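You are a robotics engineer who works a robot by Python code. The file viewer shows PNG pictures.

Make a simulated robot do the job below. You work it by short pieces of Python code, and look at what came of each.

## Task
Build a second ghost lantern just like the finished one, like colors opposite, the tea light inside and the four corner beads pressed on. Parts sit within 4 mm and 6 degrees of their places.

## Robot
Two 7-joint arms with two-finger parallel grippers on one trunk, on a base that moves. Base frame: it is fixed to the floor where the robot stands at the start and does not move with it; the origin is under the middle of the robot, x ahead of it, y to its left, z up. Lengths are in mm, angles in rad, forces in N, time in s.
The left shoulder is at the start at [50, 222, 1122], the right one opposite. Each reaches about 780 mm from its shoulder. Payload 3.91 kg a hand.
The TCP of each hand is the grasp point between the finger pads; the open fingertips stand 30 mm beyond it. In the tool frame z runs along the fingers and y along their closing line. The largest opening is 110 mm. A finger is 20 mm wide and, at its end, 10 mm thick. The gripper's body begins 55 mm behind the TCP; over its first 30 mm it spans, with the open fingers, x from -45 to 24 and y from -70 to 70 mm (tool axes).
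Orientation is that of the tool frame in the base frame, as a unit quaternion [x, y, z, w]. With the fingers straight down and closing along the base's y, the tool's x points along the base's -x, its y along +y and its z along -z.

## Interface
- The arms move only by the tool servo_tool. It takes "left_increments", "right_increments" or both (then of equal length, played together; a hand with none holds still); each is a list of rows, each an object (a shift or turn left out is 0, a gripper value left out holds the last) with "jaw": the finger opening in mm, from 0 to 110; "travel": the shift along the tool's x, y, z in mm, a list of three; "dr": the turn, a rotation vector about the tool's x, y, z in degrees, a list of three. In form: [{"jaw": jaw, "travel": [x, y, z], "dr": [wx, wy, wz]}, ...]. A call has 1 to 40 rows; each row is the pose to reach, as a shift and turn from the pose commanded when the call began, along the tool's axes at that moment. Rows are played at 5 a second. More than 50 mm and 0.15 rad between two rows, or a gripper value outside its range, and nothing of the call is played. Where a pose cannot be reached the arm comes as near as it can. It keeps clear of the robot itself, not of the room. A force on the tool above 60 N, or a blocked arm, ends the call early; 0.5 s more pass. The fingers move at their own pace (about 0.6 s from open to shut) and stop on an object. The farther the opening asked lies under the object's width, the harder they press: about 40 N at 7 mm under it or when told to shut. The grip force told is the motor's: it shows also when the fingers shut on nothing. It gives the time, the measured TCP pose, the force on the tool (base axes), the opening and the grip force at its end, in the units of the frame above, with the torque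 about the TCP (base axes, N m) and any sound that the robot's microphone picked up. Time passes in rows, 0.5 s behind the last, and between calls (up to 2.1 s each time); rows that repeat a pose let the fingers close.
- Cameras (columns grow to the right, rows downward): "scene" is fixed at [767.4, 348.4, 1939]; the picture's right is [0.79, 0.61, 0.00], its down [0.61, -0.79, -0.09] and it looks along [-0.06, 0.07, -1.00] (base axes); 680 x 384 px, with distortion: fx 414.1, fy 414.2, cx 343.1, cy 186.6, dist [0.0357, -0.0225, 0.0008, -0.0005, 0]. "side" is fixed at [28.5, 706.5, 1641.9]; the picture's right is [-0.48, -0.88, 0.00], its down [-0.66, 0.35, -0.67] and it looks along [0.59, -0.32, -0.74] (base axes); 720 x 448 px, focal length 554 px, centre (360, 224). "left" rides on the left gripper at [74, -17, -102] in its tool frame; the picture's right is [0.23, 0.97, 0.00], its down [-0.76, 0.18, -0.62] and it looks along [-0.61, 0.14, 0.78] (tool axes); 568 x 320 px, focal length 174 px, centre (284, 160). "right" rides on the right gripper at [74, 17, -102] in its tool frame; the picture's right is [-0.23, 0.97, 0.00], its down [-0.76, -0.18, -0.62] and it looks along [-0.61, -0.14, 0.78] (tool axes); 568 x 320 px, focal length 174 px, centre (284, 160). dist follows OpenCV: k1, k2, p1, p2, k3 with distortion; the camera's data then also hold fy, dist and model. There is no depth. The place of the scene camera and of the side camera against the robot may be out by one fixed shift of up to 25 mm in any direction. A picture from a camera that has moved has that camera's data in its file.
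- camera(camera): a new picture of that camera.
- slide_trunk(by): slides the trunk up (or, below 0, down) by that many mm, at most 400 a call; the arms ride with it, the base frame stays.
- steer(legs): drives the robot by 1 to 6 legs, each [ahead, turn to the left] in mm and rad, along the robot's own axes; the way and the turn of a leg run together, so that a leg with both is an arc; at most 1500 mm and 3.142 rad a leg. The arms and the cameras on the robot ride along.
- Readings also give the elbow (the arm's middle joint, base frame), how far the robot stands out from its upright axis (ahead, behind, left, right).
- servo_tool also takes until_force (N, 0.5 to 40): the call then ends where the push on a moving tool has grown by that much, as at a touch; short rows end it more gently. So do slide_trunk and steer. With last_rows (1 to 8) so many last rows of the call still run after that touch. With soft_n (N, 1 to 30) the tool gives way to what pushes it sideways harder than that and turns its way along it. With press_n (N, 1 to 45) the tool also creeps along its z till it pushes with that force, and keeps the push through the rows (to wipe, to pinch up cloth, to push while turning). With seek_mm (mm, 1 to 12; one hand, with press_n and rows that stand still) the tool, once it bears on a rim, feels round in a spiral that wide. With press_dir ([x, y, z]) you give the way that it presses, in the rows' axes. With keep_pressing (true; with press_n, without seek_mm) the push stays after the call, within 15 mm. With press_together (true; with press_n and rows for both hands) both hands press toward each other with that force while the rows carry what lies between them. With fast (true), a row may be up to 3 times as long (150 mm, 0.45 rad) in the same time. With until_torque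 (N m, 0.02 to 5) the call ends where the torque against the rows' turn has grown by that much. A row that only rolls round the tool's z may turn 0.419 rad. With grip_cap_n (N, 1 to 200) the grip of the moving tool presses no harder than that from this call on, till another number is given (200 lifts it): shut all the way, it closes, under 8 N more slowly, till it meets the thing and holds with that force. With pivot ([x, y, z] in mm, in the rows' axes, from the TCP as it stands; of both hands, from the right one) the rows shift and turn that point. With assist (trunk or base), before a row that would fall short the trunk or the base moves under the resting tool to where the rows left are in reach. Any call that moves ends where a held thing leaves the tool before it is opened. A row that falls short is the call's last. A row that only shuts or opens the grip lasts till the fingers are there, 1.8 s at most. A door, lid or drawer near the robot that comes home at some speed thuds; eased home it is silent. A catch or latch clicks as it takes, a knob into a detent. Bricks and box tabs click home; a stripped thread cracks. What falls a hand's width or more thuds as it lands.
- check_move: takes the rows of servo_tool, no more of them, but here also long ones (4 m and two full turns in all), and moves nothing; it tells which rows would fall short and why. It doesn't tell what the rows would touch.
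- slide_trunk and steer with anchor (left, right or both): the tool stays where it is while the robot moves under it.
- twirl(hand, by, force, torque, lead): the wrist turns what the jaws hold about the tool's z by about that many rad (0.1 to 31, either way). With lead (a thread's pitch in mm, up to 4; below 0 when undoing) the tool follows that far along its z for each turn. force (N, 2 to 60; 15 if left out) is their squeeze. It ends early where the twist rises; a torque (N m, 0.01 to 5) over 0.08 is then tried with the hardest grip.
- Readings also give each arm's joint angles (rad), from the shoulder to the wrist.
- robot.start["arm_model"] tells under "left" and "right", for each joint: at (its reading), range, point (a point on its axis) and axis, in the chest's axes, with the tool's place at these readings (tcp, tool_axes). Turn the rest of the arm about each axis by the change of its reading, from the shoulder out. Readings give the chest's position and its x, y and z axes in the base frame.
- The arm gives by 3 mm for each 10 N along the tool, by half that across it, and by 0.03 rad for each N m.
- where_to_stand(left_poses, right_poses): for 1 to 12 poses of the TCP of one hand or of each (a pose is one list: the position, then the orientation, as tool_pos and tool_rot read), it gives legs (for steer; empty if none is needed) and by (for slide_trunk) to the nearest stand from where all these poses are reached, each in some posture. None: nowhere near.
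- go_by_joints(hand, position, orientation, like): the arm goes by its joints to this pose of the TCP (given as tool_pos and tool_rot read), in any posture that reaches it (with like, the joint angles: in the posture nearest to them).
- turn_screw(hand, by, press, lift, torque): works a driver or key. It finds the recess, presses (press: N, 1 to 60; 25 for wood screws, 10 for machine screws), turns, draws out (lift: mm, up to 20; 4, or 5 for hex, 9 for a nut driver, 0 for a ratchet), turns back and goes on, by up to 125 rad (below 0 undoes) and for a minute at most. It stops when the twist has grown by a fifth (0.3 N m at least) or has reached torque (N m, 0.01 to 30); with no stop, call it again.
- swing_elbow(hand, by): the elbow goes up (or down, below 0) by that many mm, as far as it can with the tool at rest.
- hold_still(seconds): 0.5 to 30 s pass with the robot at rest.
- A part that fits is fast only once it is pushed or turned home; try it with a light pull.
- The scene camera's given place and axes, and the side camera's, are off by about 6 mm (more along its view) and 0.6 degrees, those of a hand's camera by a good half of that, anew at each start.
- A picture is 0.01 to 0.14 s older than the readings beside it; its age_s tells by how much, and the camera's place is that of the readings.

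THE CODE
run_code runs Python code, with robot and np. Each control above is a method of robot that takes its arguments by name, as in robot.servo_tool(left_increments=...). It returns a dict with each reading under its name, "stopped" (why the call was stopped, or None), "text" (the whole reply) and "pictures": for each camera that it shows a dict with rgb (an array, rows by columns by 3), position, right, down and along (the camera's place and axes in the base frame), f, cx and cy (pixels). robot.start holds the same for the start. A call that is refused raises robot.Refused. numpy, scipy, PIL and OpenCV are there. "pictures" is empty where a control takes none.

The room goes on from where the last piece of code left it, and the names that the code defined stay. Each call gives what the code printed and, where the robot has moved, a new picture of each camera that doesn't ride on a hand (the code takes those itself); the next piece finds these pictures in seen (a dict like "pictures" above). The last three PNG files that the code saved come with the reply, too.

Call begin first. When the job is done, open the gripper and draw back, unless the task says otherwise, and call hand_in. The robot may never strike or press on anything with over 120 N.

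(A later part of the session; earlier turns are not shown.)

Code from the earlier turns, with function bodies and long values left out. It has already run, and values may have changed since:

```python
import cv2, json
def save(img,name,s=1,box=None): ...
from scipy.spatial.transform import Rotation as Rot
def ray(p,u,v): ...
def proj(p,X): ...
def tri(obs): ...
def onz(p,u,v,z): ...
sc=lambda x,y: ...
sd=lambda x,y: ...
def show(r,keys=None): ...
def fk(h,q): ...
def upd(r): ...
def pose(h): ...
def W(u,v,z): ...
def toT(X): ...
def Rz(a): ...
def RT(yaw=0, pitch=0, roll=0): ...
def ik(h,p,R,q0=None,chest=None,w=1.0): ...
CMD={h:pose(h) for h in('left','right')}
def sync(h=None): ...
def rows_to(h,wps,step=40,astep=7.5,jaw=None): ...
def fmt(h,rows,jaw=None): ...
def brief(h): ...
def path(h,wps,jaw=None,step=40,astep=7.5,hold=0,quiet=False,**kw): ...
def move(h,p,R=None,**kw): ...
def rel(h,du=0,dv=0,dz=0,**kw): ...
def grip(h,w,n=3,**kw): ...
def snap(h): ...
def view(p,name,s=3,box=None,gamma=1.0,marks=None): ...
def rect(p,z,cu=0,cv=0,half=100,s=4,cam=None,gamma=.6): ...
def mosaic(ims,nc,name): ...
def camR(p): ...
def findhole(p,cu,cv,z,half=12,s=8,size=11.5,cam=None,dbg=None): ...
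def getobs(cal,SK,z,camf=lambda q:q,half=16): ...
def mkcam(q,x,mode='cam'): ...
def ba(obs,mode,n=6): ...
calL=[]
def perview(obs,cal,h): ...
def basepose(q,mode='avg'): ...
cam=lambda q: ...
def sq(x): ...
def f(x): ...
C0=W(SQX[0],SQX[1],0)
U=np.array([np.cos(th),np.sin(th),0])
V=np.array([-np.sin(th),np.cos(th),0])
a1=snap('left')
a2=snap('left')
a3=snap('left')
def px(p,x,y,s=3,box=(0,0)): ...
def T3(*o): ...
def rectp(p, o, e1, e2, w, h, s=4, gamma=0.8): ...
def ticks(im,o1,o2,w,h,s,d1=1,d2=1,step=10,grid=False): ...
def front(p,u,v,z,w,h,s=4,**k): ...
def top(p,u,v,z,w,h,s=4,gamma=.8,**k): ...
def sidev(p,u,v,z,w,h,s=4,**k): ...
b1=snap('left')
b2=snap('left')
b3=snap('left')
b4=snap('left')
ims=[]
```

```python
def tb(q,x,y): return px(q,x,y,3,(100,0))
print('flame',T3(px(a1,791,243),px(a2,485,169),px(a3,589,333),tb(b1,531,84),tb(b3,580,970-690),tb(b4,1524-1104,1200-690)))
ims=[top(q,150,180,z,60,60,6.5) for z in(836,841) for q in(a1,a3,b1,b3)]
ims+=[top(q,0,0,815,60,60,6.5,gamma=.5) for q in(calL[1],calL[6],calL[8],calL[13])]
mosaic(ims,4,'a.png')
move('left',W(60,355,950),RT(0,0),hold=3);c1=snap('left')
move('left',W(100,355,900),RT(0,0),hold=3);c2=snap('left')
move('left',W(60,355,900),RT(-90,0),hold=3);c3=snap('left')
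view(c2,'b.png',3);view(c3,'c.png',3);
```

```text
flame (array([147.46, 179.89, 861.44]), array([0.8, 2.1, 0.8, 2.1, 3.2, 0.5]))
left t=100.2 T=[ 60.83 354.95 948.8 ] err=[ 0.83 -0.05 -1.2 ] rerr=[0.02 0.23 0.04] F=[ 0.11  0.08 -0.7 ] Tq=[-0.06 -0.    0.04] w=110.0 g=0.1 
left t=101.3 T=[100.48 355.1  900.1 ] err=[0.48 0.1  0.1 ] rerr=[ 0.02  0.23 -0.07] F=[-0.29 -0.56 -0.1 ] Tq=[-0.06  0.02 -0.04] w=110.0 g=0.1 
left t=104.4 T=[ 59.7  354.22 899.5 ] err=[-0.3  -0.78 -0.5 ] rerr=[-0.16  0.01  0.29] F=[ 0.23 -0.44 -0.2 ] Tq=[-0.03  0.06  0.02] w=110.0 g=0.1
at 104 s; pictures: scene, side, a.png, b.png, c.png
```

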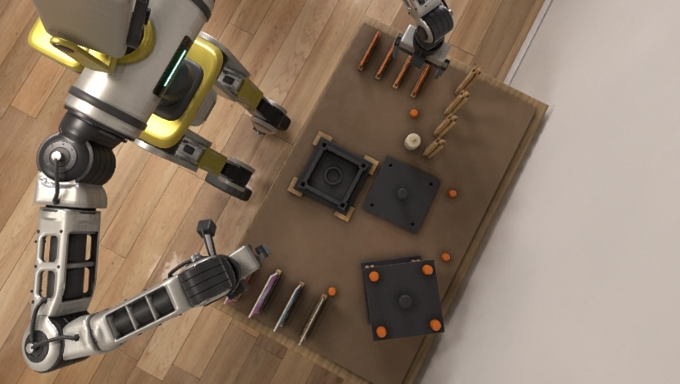

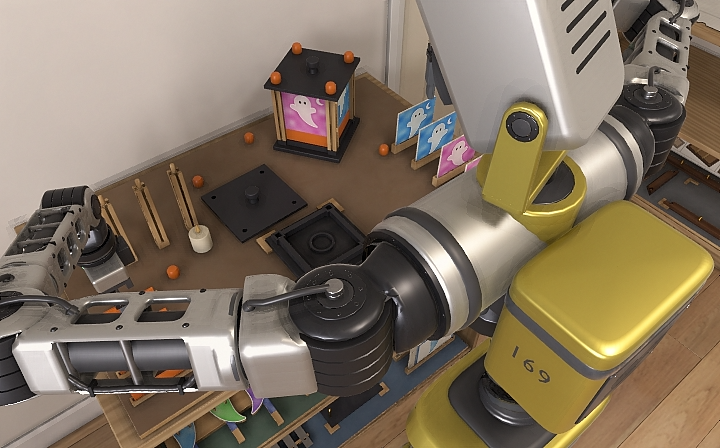

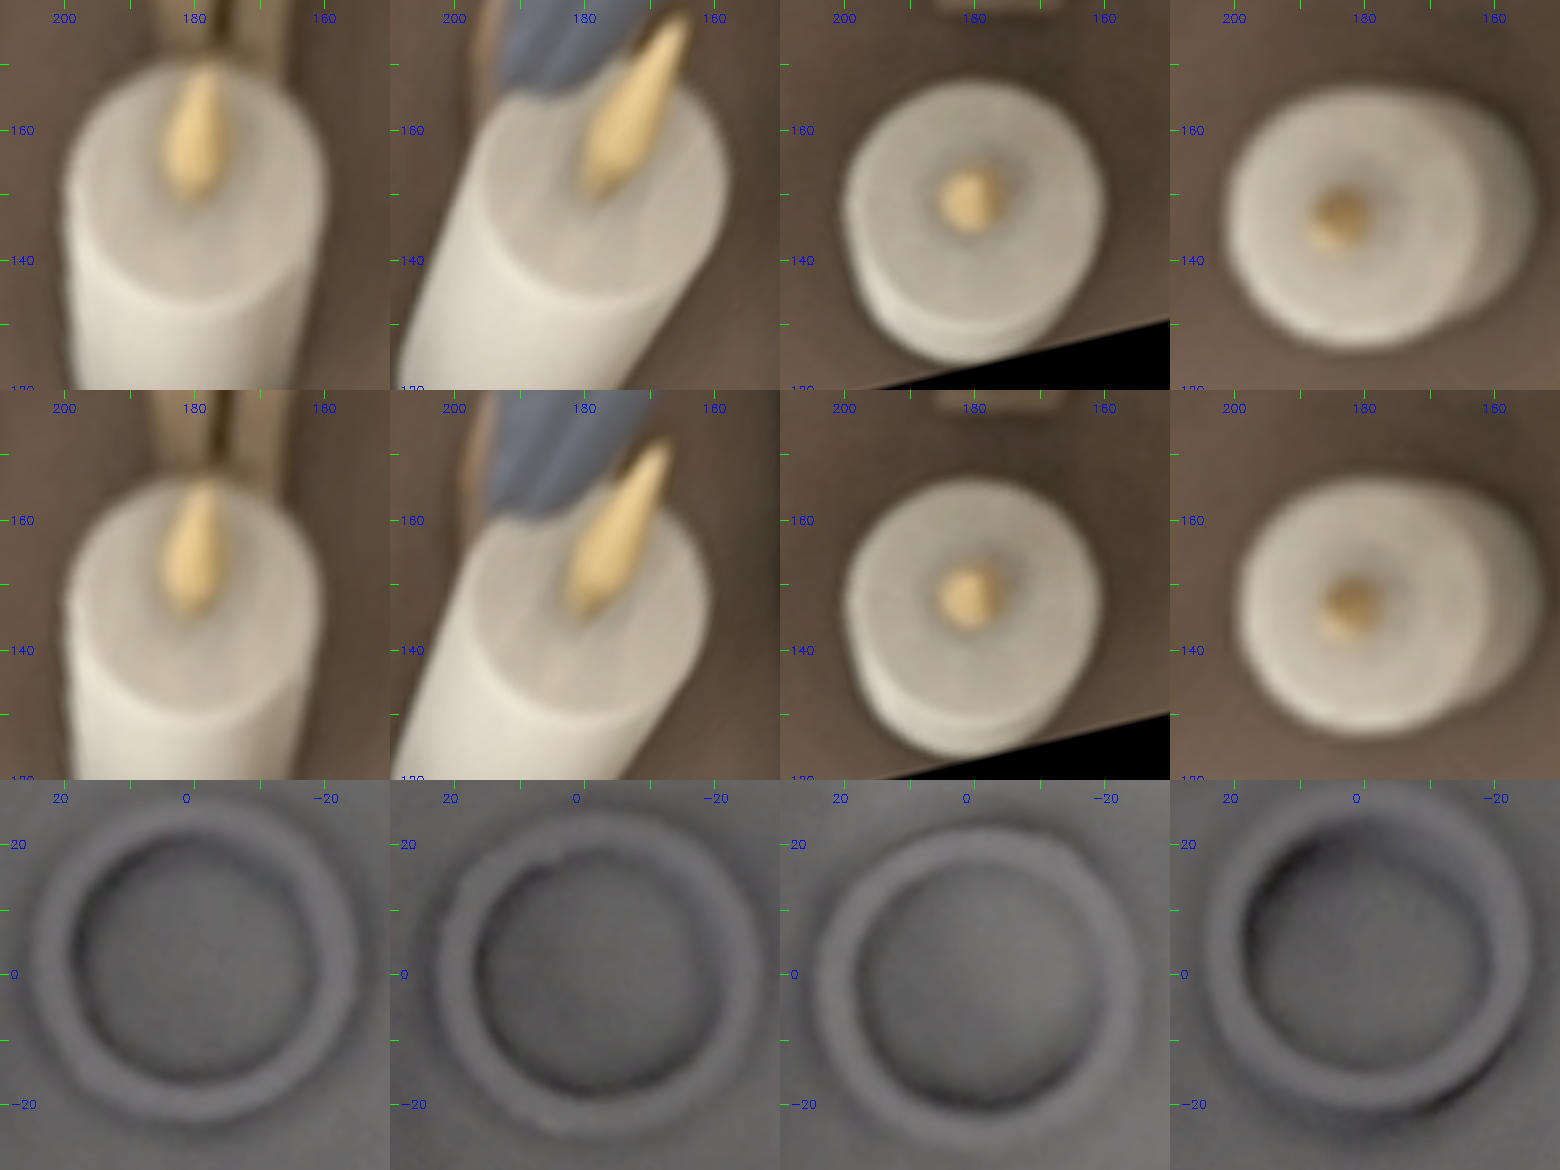

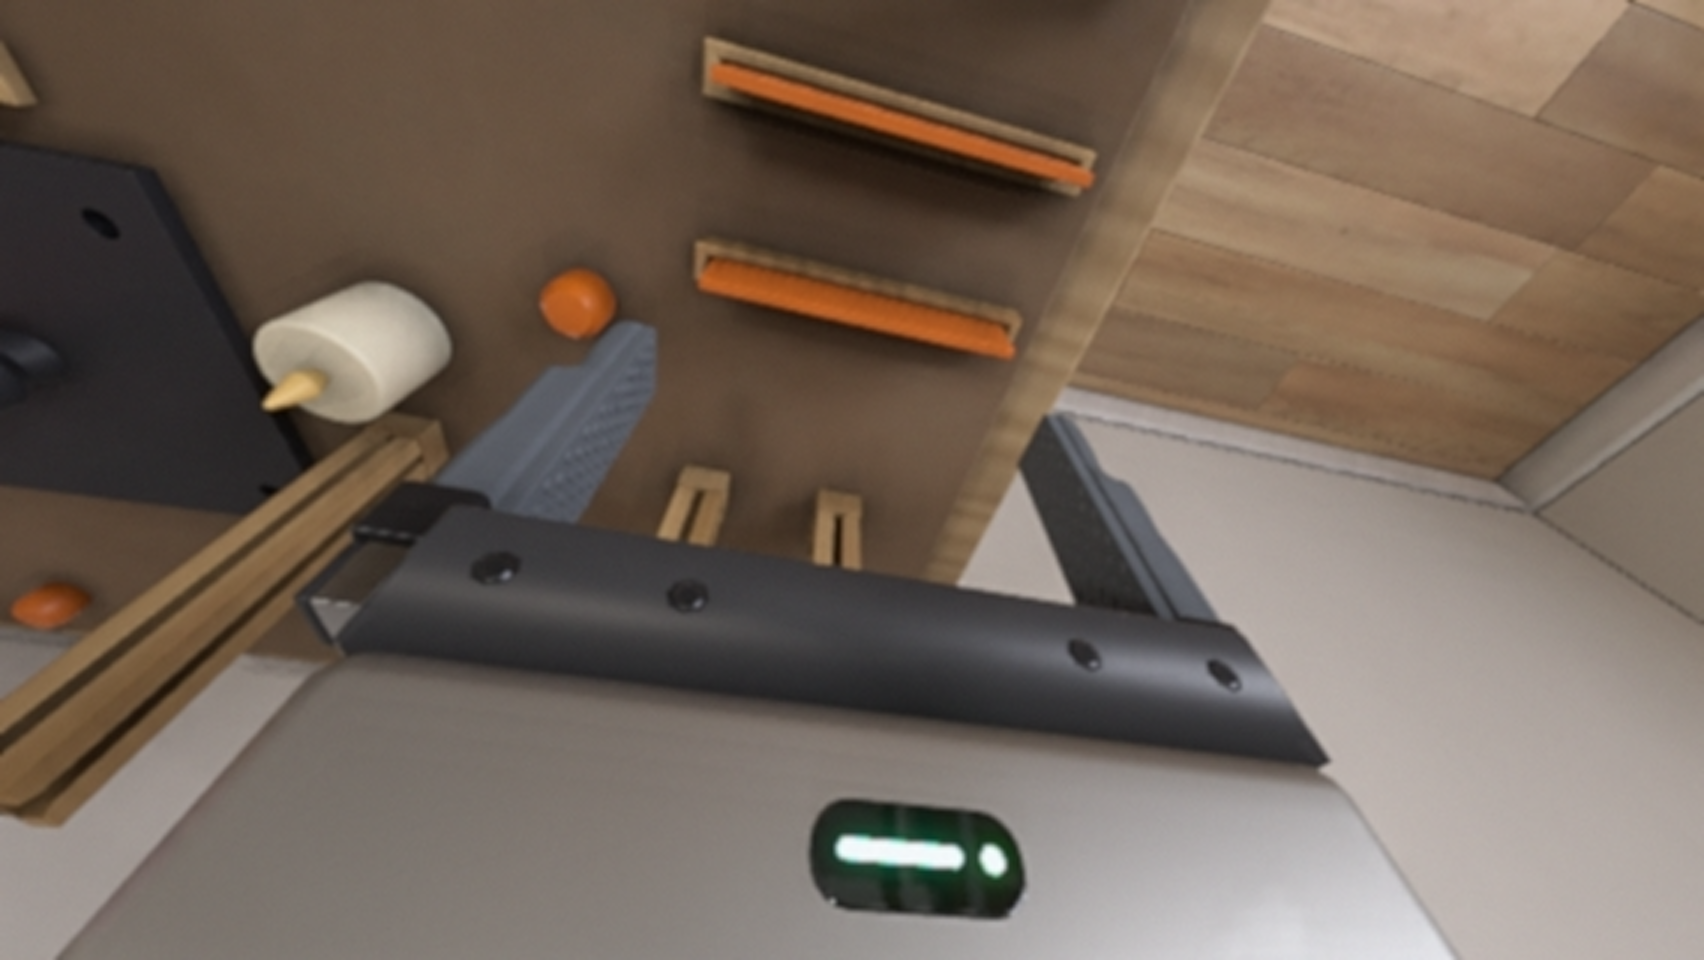

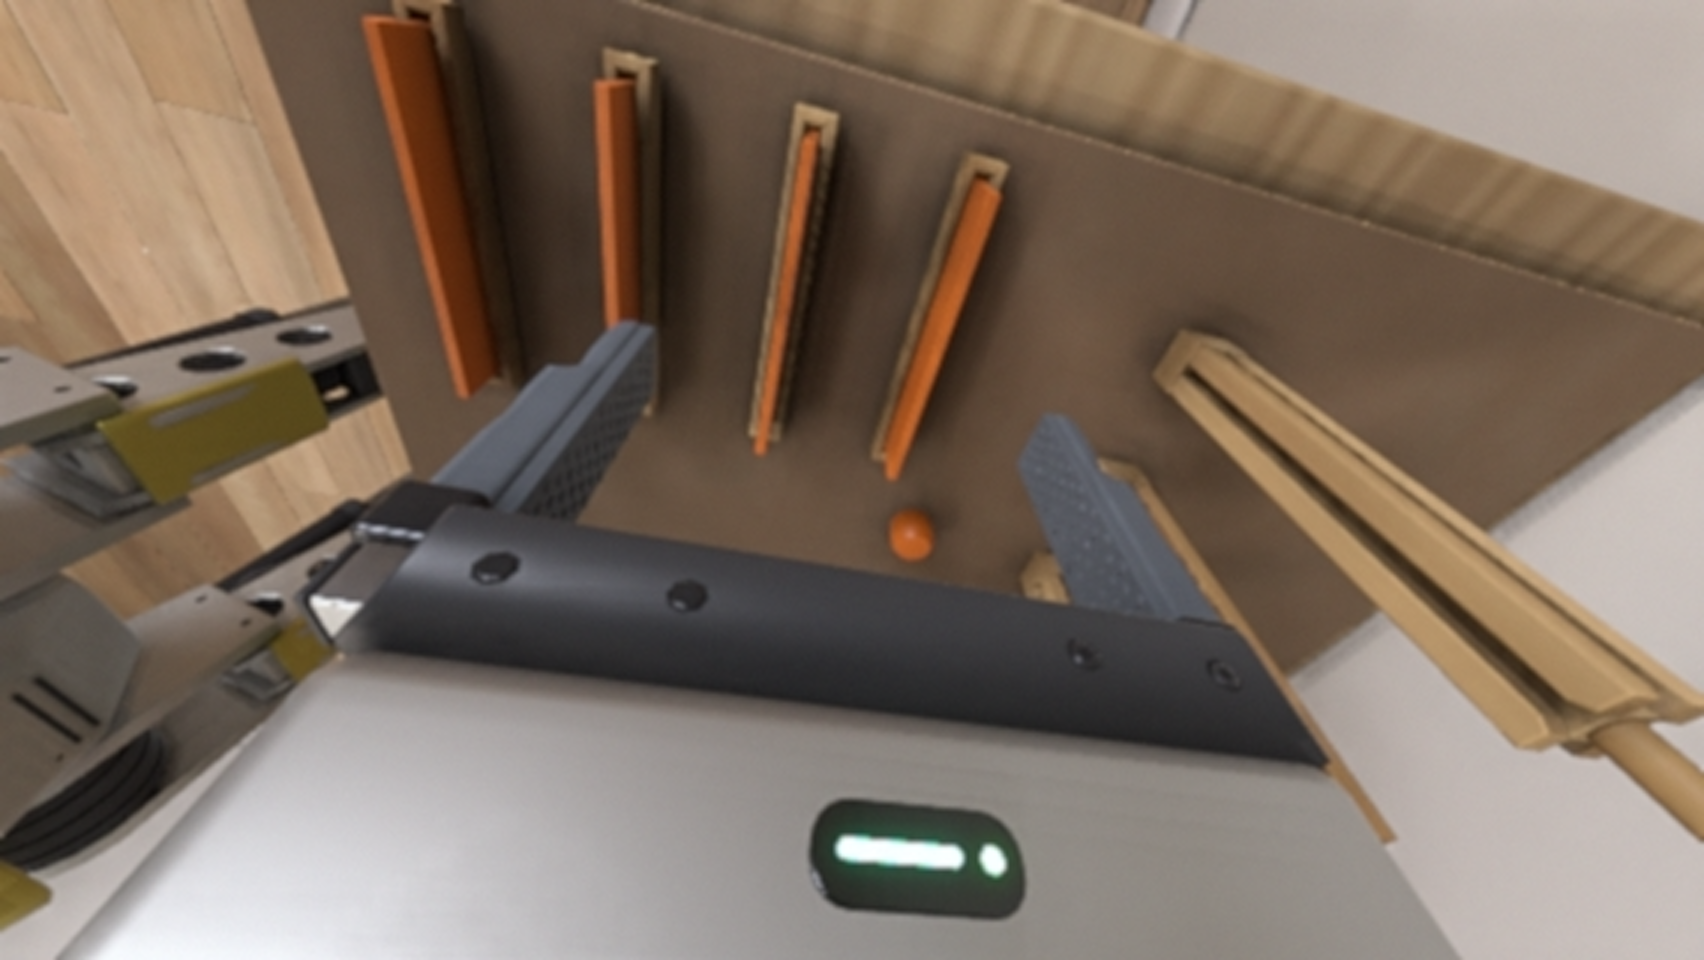

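```python
def est(h):
    q=snap(h);a,Ra=basepose(q,'cam')
    return (a+q['tp'])/2,Rot.from_matrix(np.array([Ra,q['tR']])).mean().as_matrix(),q
def settle(h,p,R=None,tol=.6,n=3,gain=.8,off=np.zeros(3),z=True):
    # closed loop on the point 'off' (tool axes)
    for i in range(n):
        e,Re,q=est(h);d=p-(e+Re@off)
        if not z:d[2]=0
        if np.linalg.norm(d[:2])<tol and abs(d[2])<1.5:break
        move(h,CMD[h][0]+gain*d,hold=1,quiet=True)
    else: e,Re,q=est(h);d=p-(e+Re@off)
    print('settled',i,'miss',np.array([d@U,d@V,d[2]]));return q
def tip(p,R,d): return p-R@np.array([0,0,d])
TL=np.array([147,180.])
R=RT(0,15)
path('left',[(W(40,330,1000),RT(-90)),(W(60,220,1000),R),(tip(W(*TL,890),R,20),R)],jaw=64,hold=2)
q=snap('left');view(q,'a.png',3)
mosaic([top(q,147,180,841,80,80,8)],1,'b.png')
```

```text
left t=109.0 T=[141.84 179.33 909.1 ] err=[ 0.01 -0.67 -0.22] rerr=[ 0.14 -0.    0.14] F=[-0.3   0.05  0.  ] Tq=[-0.03 -0.01  0.03] w=64.0 g=0.2
at 109 s; pictures: scene, side, a.png, b.png
```

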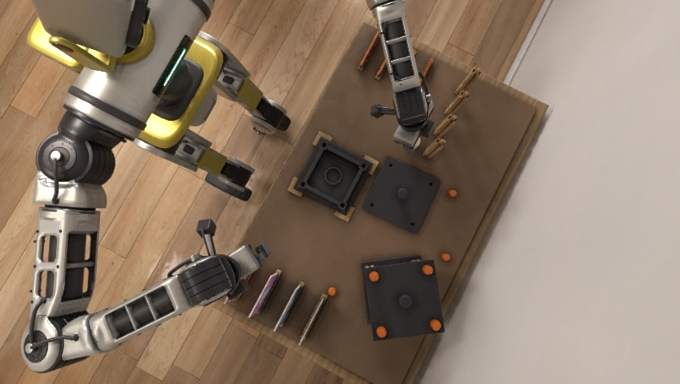

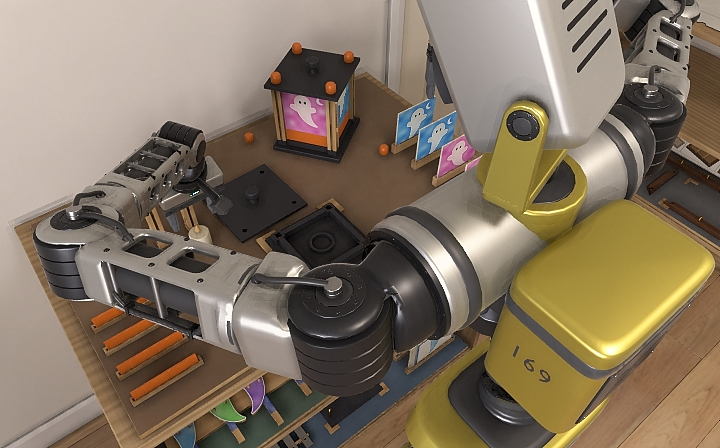

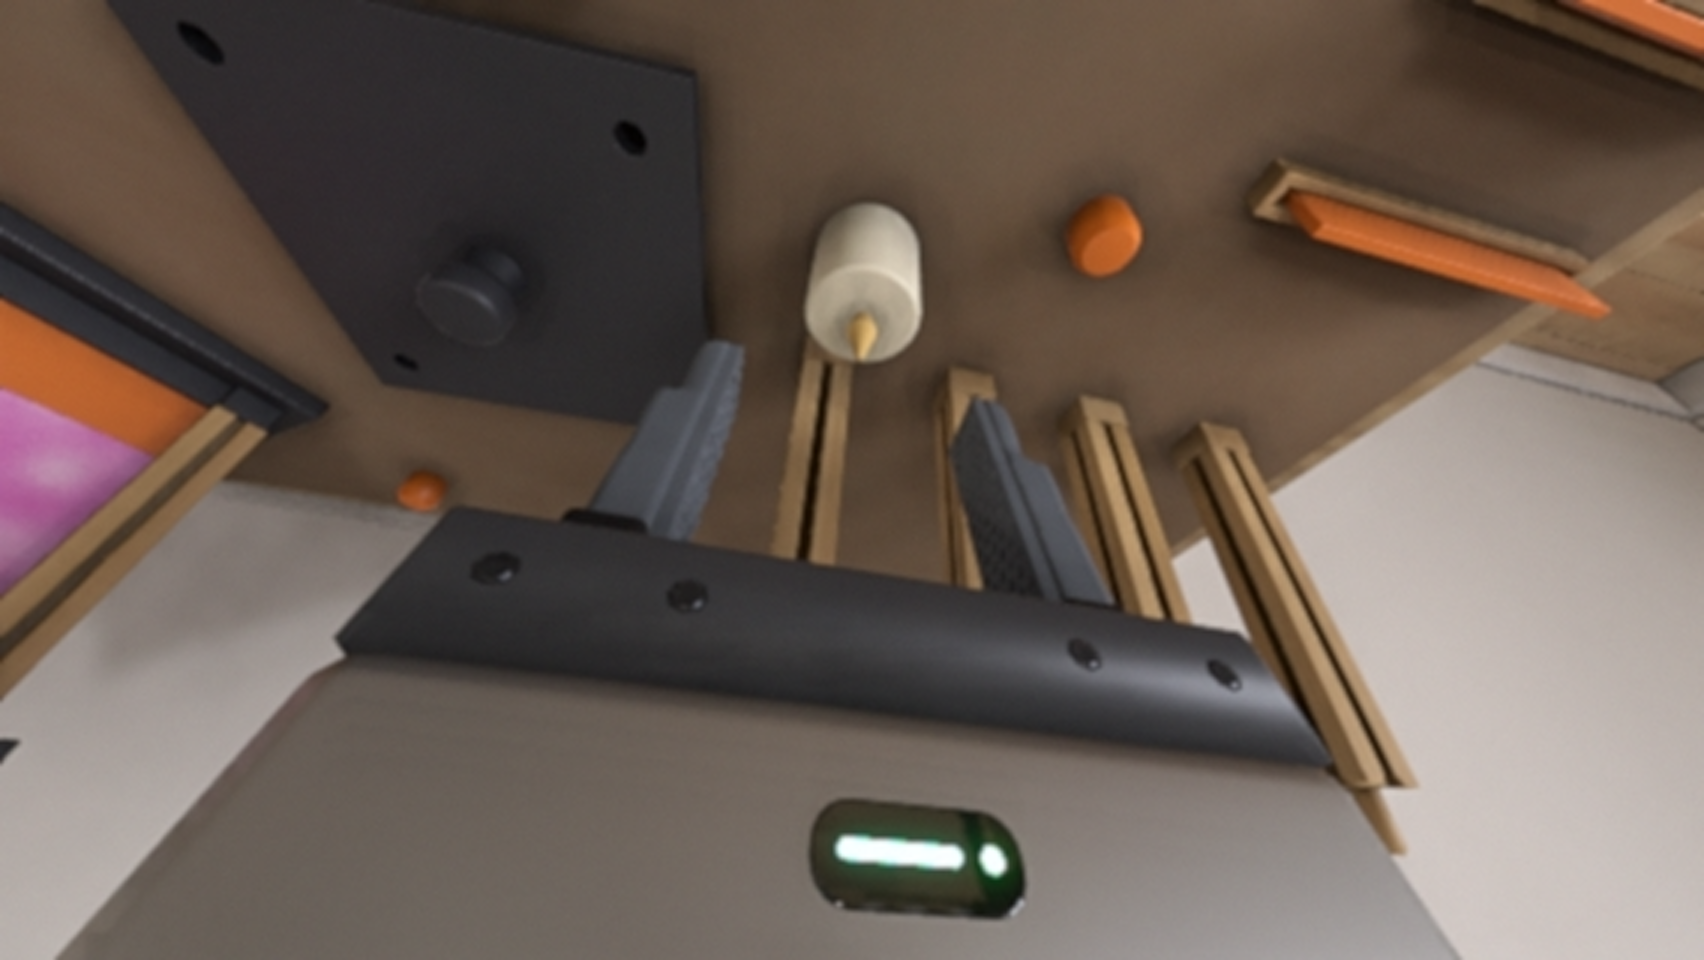

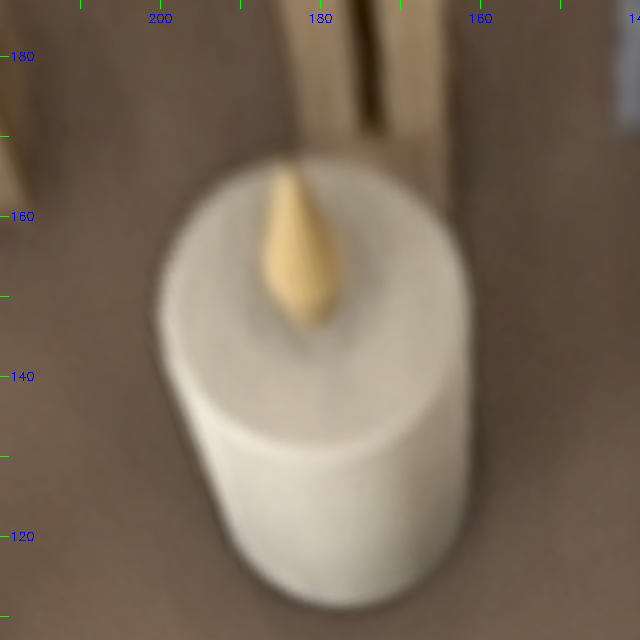

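```python
TL=np.array([147.5,180.3])
move('left',tip(W(*TL,829),R,20),R,step=8,until_force=4)
q=settle('left',W(*TL,829),off=np.array([0,0,20.]))
grip('left',0,n=7,grip_cap_n=20)
e,Re,q=est('left');offTL=Re.T@(W(*TL,801)-e);print(offTL)
rel('left',dz=50,step=15,hold=1)
q2=snap('left');mosaic([view(q,None,4,(200,50,400,210)),view(q2,None,4,(200,50,400,210))],2,'a.png')
```

```text
left t=111.8 T=[144.04 182.21 847.5 ] err=[ 1.71  1.91 -0.82] rerr=[ 0.15 -0.    0.03] F=[-0.62 -0.71 -0.3 ] Tq=[0.01 0.07 0.  ] w=64.0 g=0.1 
settled 2 miss [-0.05 -0.86  1.15]
left t=116.1 T=[142.33 181.68 847.1 ] err=[ 1.55  1.51 -1.83] rerr=[0.04 0.01 0.02] F=[ 0.31 -0.56 -1.1 ] Tq=[-0.03  0.02  0.  ] w=36.7 g=19.1 
[ 7.   -0.83 45.93]
left t=117.5 T=[141.42 181.12 898.5 ] err=[ 0.65  0.95 -0.43] rerr=[ 0.01 -0.11  0.13] F=[ 0.69 -0.11 -0.1 ] Tq=[ 0.01 -0.   -0.01] w=36.7 g=18.1
at 118 s; pictures: scene, side, a.png
```

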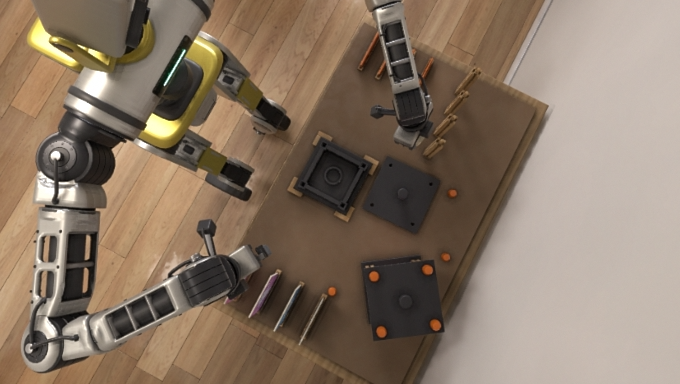

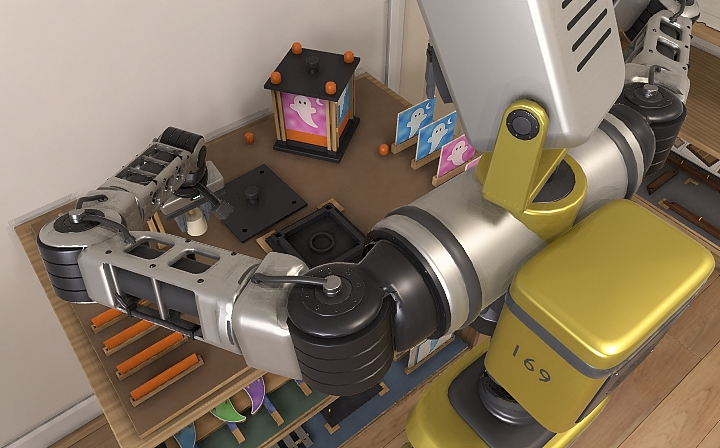

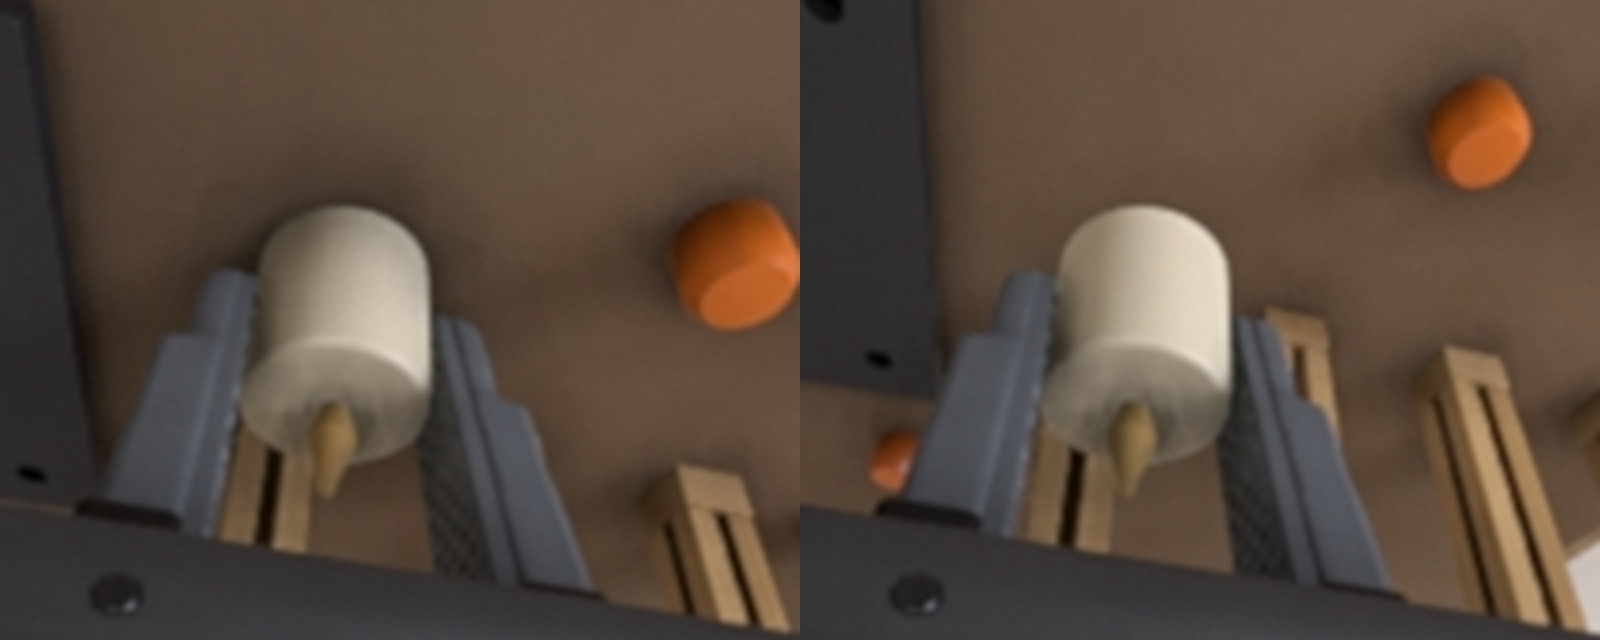

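```python
offTL[1]=0
def at(p,R,off): return p-R@off
path('left',[(at(W(100,130,880),R,offTL),R),(at(W(0,0,870),R,offTL),R),(at(W(0,0,826),R,offTL),R)],step=30,hold=2)
q=settle('left',W(0,0,826),off=offTL)
def circ(u,v,z,r,n=36): return np.array([W(u+r*np.cos(a),v+r*np.sin(a),z) for a in np.linspace(0,2*np.pi,n,endpoint=False)])
view(q,'a.png',7,(200,40,380,200),gamma=.7,marks=np.vstack([proj(cam(q),circ(0,0,819.5,24.5)),proj(cam(q),circ(0,0,866,18.5)),proj(cam(q),circ(0,0,826,18.5))]));
```

```text
left t=120.3 T=[ -3.89  -0.05 872.3 ] err=[ 1.24 -0.05  0.12] rerr=[ 0.03 -0.11  0.01] F=[ 0.69  0.49 -1.1 ] Tq=[0.01 0.02 0.04] w=36.7 g=18.8 
settled 1 miss [-0.13 -0.14  0.23]
at 121 s; pictures: scene, side, a.png
```

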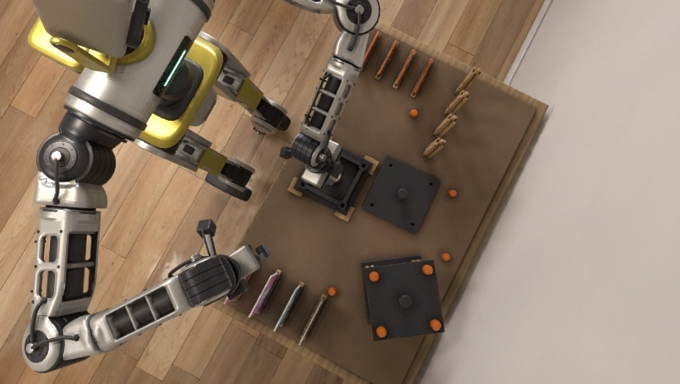

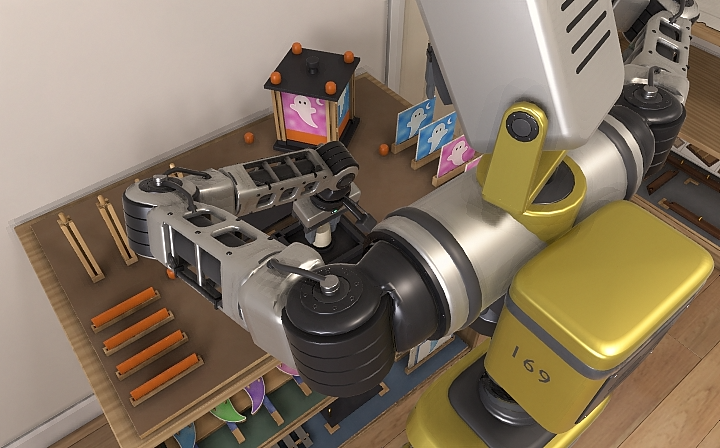

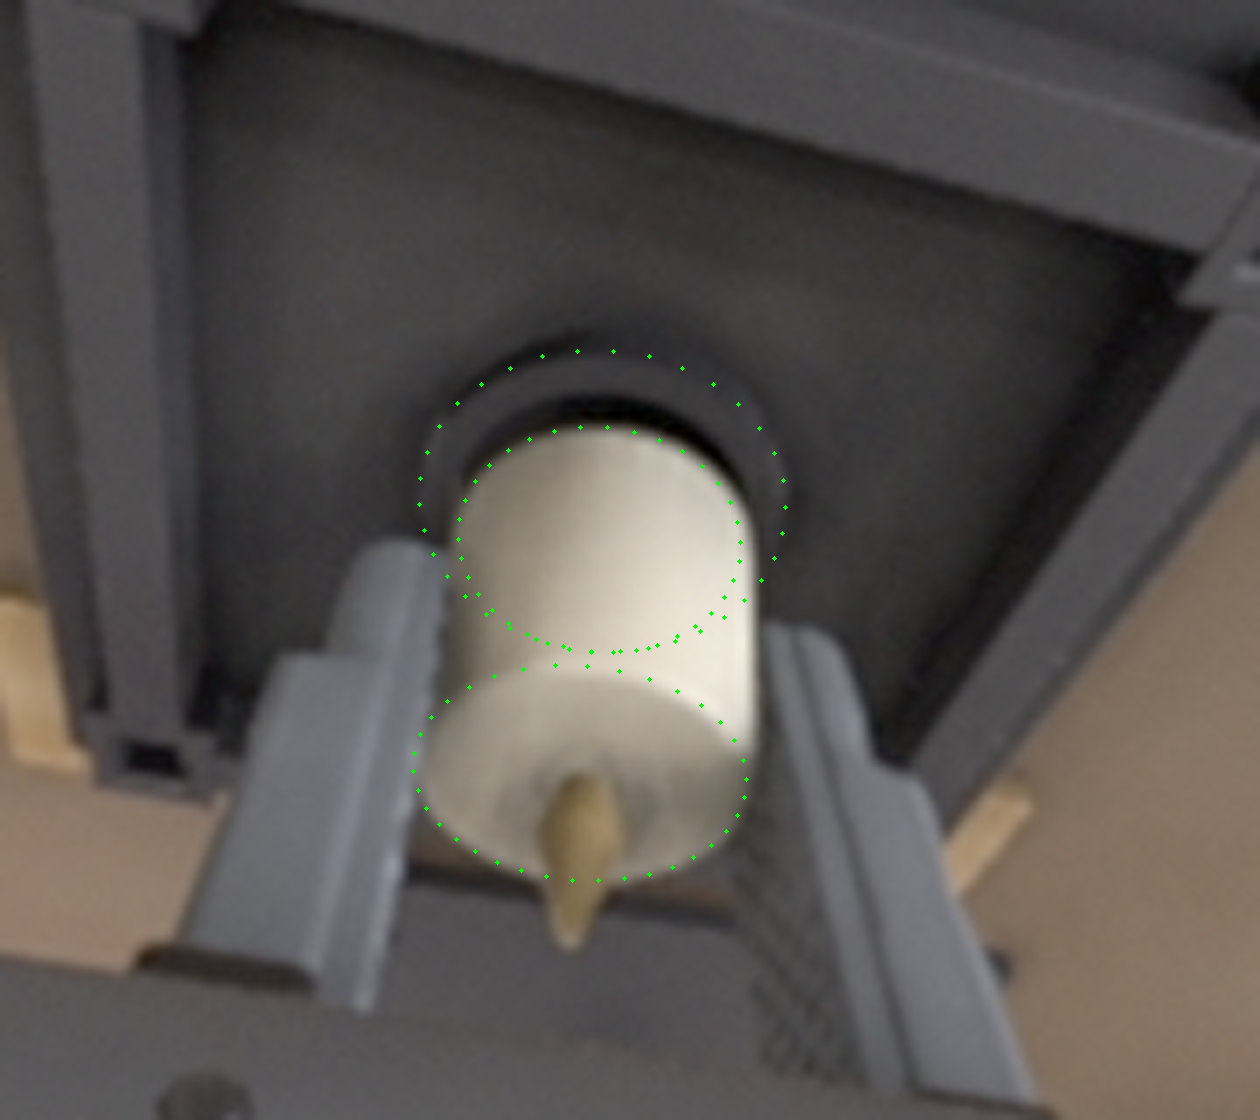

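```python
r=rel('left',dz=-22,step=1.5,until_force=5)
e,Re,q=est('left');print(toT(e+Re@offTL))
view(q,'a.png',6,(200,40,380,200),gamma=.7);
```

```text
left t=123.7 T=[ -4.91   1.13 858.5 ] err=[0.66 0.83 8.07] rerr=[0.04 0.01 0.02] F=[ 0.43 -0.48  0.7 ] Tq=[0.   0.01 0.03] w=36.7 g=18.7 stopped in row 12 (left hand): the force on the tool changed by as much as was asked; the commanded pose now lies on the row's line, as far along as the tool got
[  0.19   0.58 813.05]
at 124 s; pictures: scene, side, a.png
```

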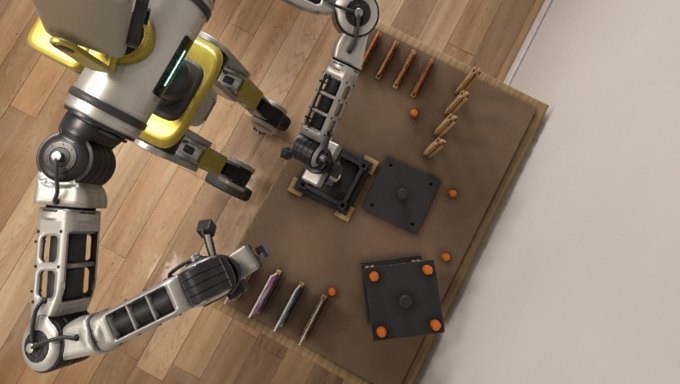

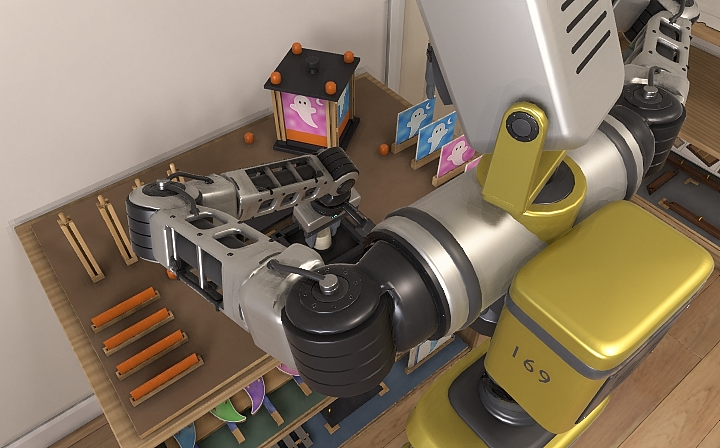

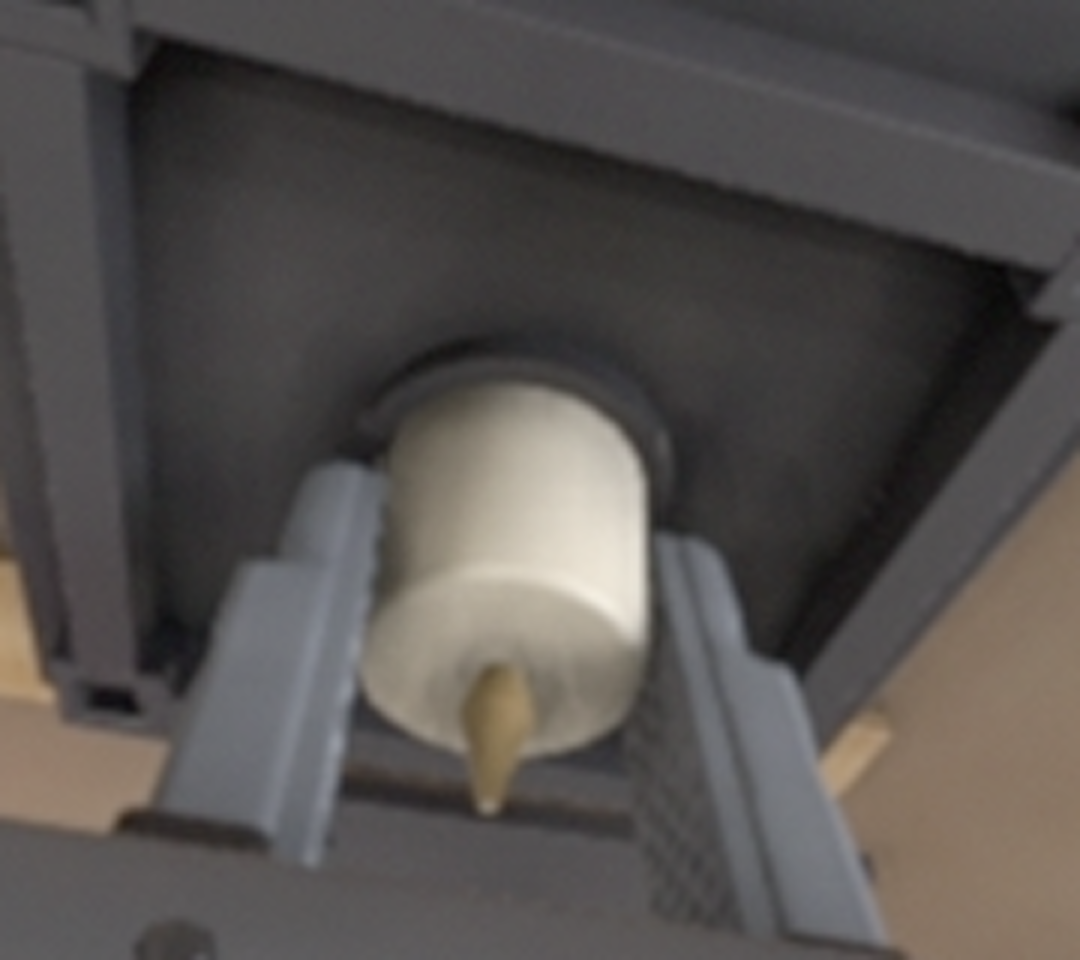

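```python
def path(h,wps,jaw=None,step=40,astep=7.5,hold=0,quiet=False,**kw):
    rows=rows_to(h,wps,step,astep)
    rows+= [rows[-1]]*hold
    while rows:
        ch,rows=rows[:40],rows[40:]
        start=CMD[h]
        r=upd(robot.servo_tool(**{h+'_increments':fmt(h,ch,jaw)},**kw))
        CMD[h]=ch[-1]
        if r['stopped']:
            if "row's line" in r['stopped']:
                pm=pose(h)[0];best=None;pa=start[0]
                for pb,Rb in ch:
                    d=pb-pa;t=np.clip((pm-pa)@d/max(d@d,1e-9),0,1);c=pa+t*d
                    if best is None or np.linalg.norm(c-pm)<best[0]:best=(np.linalg.norm(c-pm),c,Rb)
                    pa=pb
                CMD[h]=(best[1],best[2])
            else: sync(h)
            brief(h);return r
    if not quiet: brief(h)
    return r
CMD['left']=(W(-5.57,0.3,858.7),R)
for i in range(3): rel('left',dz=-1.5,hold=2)
rel('left',dz=4,hold=1)
grip('left',60,n=4)
rel('left',dz=90,step=30,hold=1)
q=snap('left')
view(q,'a.png',6,(200,0,380,160),gamma=.7,marks=proj(cam(q),circ(0,0,852,18.5)));
mosaic([top(qq,0,0,z,180,180,2.5,gamma=.5) for z in (807,811) for qq in (calL[1],calL[8],calL[13])],3,'b.png')
```

```text
left t=124.3 T=[ -4.81   1.12 858.5 ] err=[0.76 0.82 1.3 ] rerr=[ 0.01 -0.11  0.13] F=[-0.28 -0.46  2.3 ] Tq=[-0.02 -0.01  0.01] w=36.7 g=18.7 
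left t=125.0 T=[ -4.81   1.12 858.4 ] err=[0.76 0.82 2.7 ] rerr=[ 0.13 -0.12  0.14] F=[-0.96  0.97  7.  ] Tq=[-0.01  0.03 -0.03] w=36.7 g=18.4 
left t=125.7 T=[ -4.83   1.02 858.4 ] err=[0.74 0.72 4.2 ] rerr=[ 0.13 -0.12  0.14] F=[-1.83  1.82 11.6 ] Tq=[0.04 0.07 0.02] w=36.7 g=19.0 
left t=126.4 T=[ -4.89   1.23 858.5 ] err=[0.68 0.93 0.3 ] rerr=[0.04 0.01 0.02] F=[-0.76  0.33  3.3 ] Tq=[-0.   -0.01 -0.01] w=36.7 g=19.2 
left t=127.6 T=[ -4.76   0.8  859.8 ] err=[0.81 0.5  1.6 ] rerr=[0.04 0.01 0.02] F=[-0.    0.61 -0.5 ] Tq=[-0.01  0.04  0.02] w=59.4 g=0.1 
left t=128.9 T=[ -5.39   1.31 946.9 ] err=[ 0.18  1.01 -1.3 ] rerr=[0.04 0.01 0.02] F=[-0.71  0.62  0.5 ] Tq=[0.05 0.01 0.  ] w=59.4 g=0.0
at 129 s; pictures: scene, side, a.png, b.png
```

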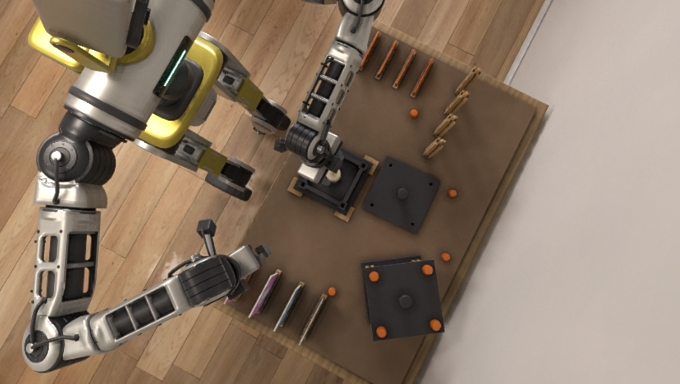

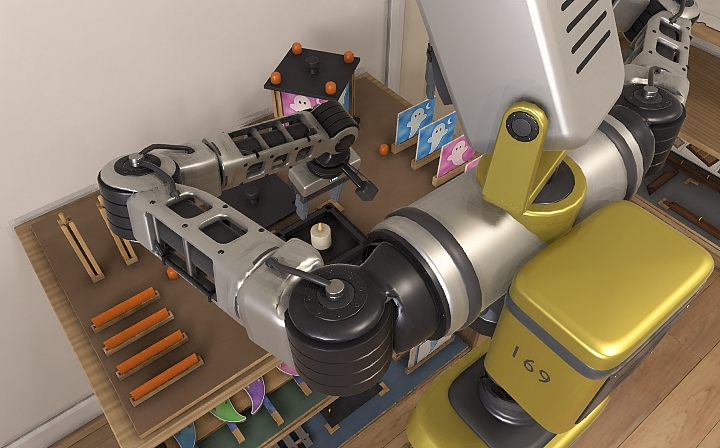

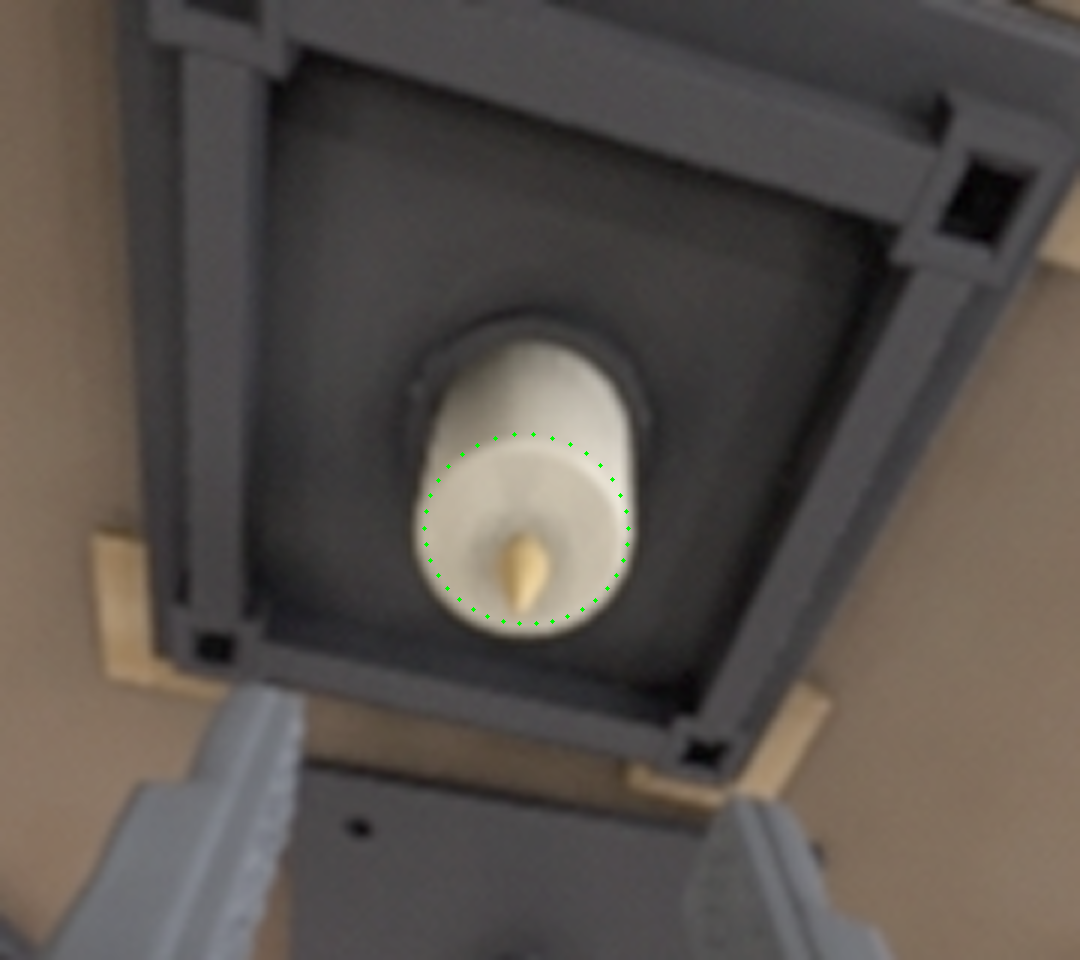

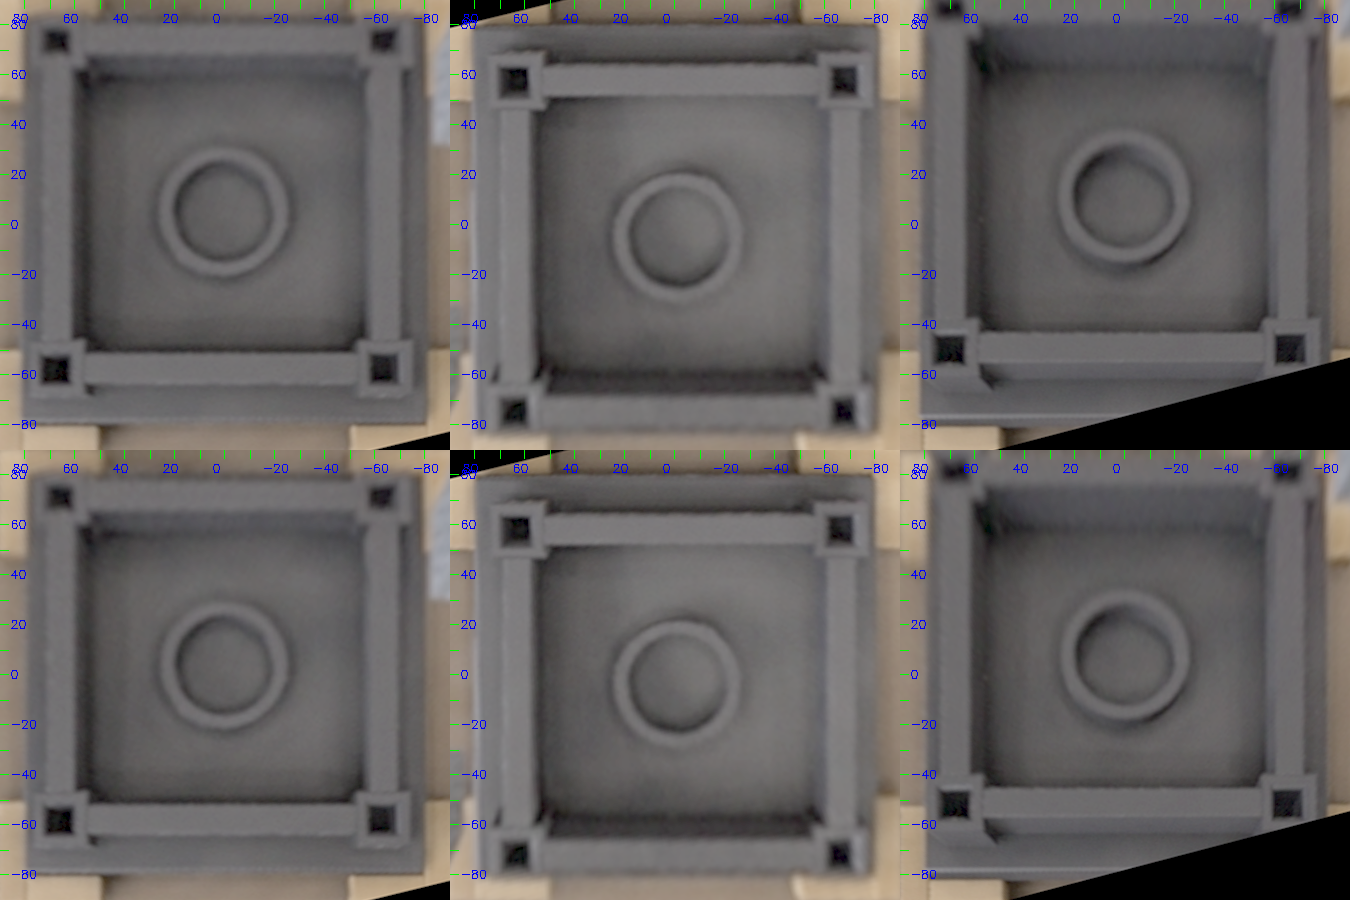

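```python
RP=RT(0,10);PV=[175,240,305,370];PU=199.5
def pick_post(v):
    path('left',[(W(130,v,1040),RP),(W(PU,v,1020),RP),(W(PU,v,975),RP)],jaw=46,step=35,hold=1)
    r=move('left',W(PU,v,932),RP,step=5,until_force=4)
    assert not r['stopped']
    q=settle('left',W(PU,v,932))
    return q
def postmarks(u,v,z0):
    m=[]
    for a,b in((-10,-10),(-10,10)):
        m+=[W(u+a,v+b,z) for z in np.linspace(z0,z0+140,15)]
    m+=[W(u-10,v,z0),W(u,v,z0+157),W(u+10,v-10,z0+140),W(u+10,v+10,z0+140)]
    return np.array(m)
move('left',W(0,40,1040),RP)
q=pick_post(175)
view(q,'a.png',6,(200,30,380,210),marks=proj(cam(q),postmarks(PU,175,817)));
```

```text
left t=130.0 T=[   0.2   38.9 1042.3] err=[ 0.2 -1.1  2.3] rerr=[-0.01 -0.01 -0.04] F=[-0.52 -0.72  0.8 ] Tq=[0.01 0.01 0.01] w=59.4 g=0.2 
left t=132.8 T=[200.12 178.74 974.2 ] err=[ 0.62  3.74 -0.8 ] rerr=[ 0.01  0.1  -0.15] F=[-0.2  -0.58  0.6 ] Tq=[0.02 0.01 0.03] w=45.6 g=0.0 
left t=134.9 T=[200.75 175.19 933.9 ] err=[1.25 0.19 1.9 ] rerr=[ 0.01  0.1  -0.15] F=[-0.1  -0.59 -0.1 ] Tq=[0.02 0.01 0.01] w=45.6 g=0.0 
settled 2 miss [ 0.53  0.14 -0.17]
at 136 s; pictures: scene, side, a.png
```

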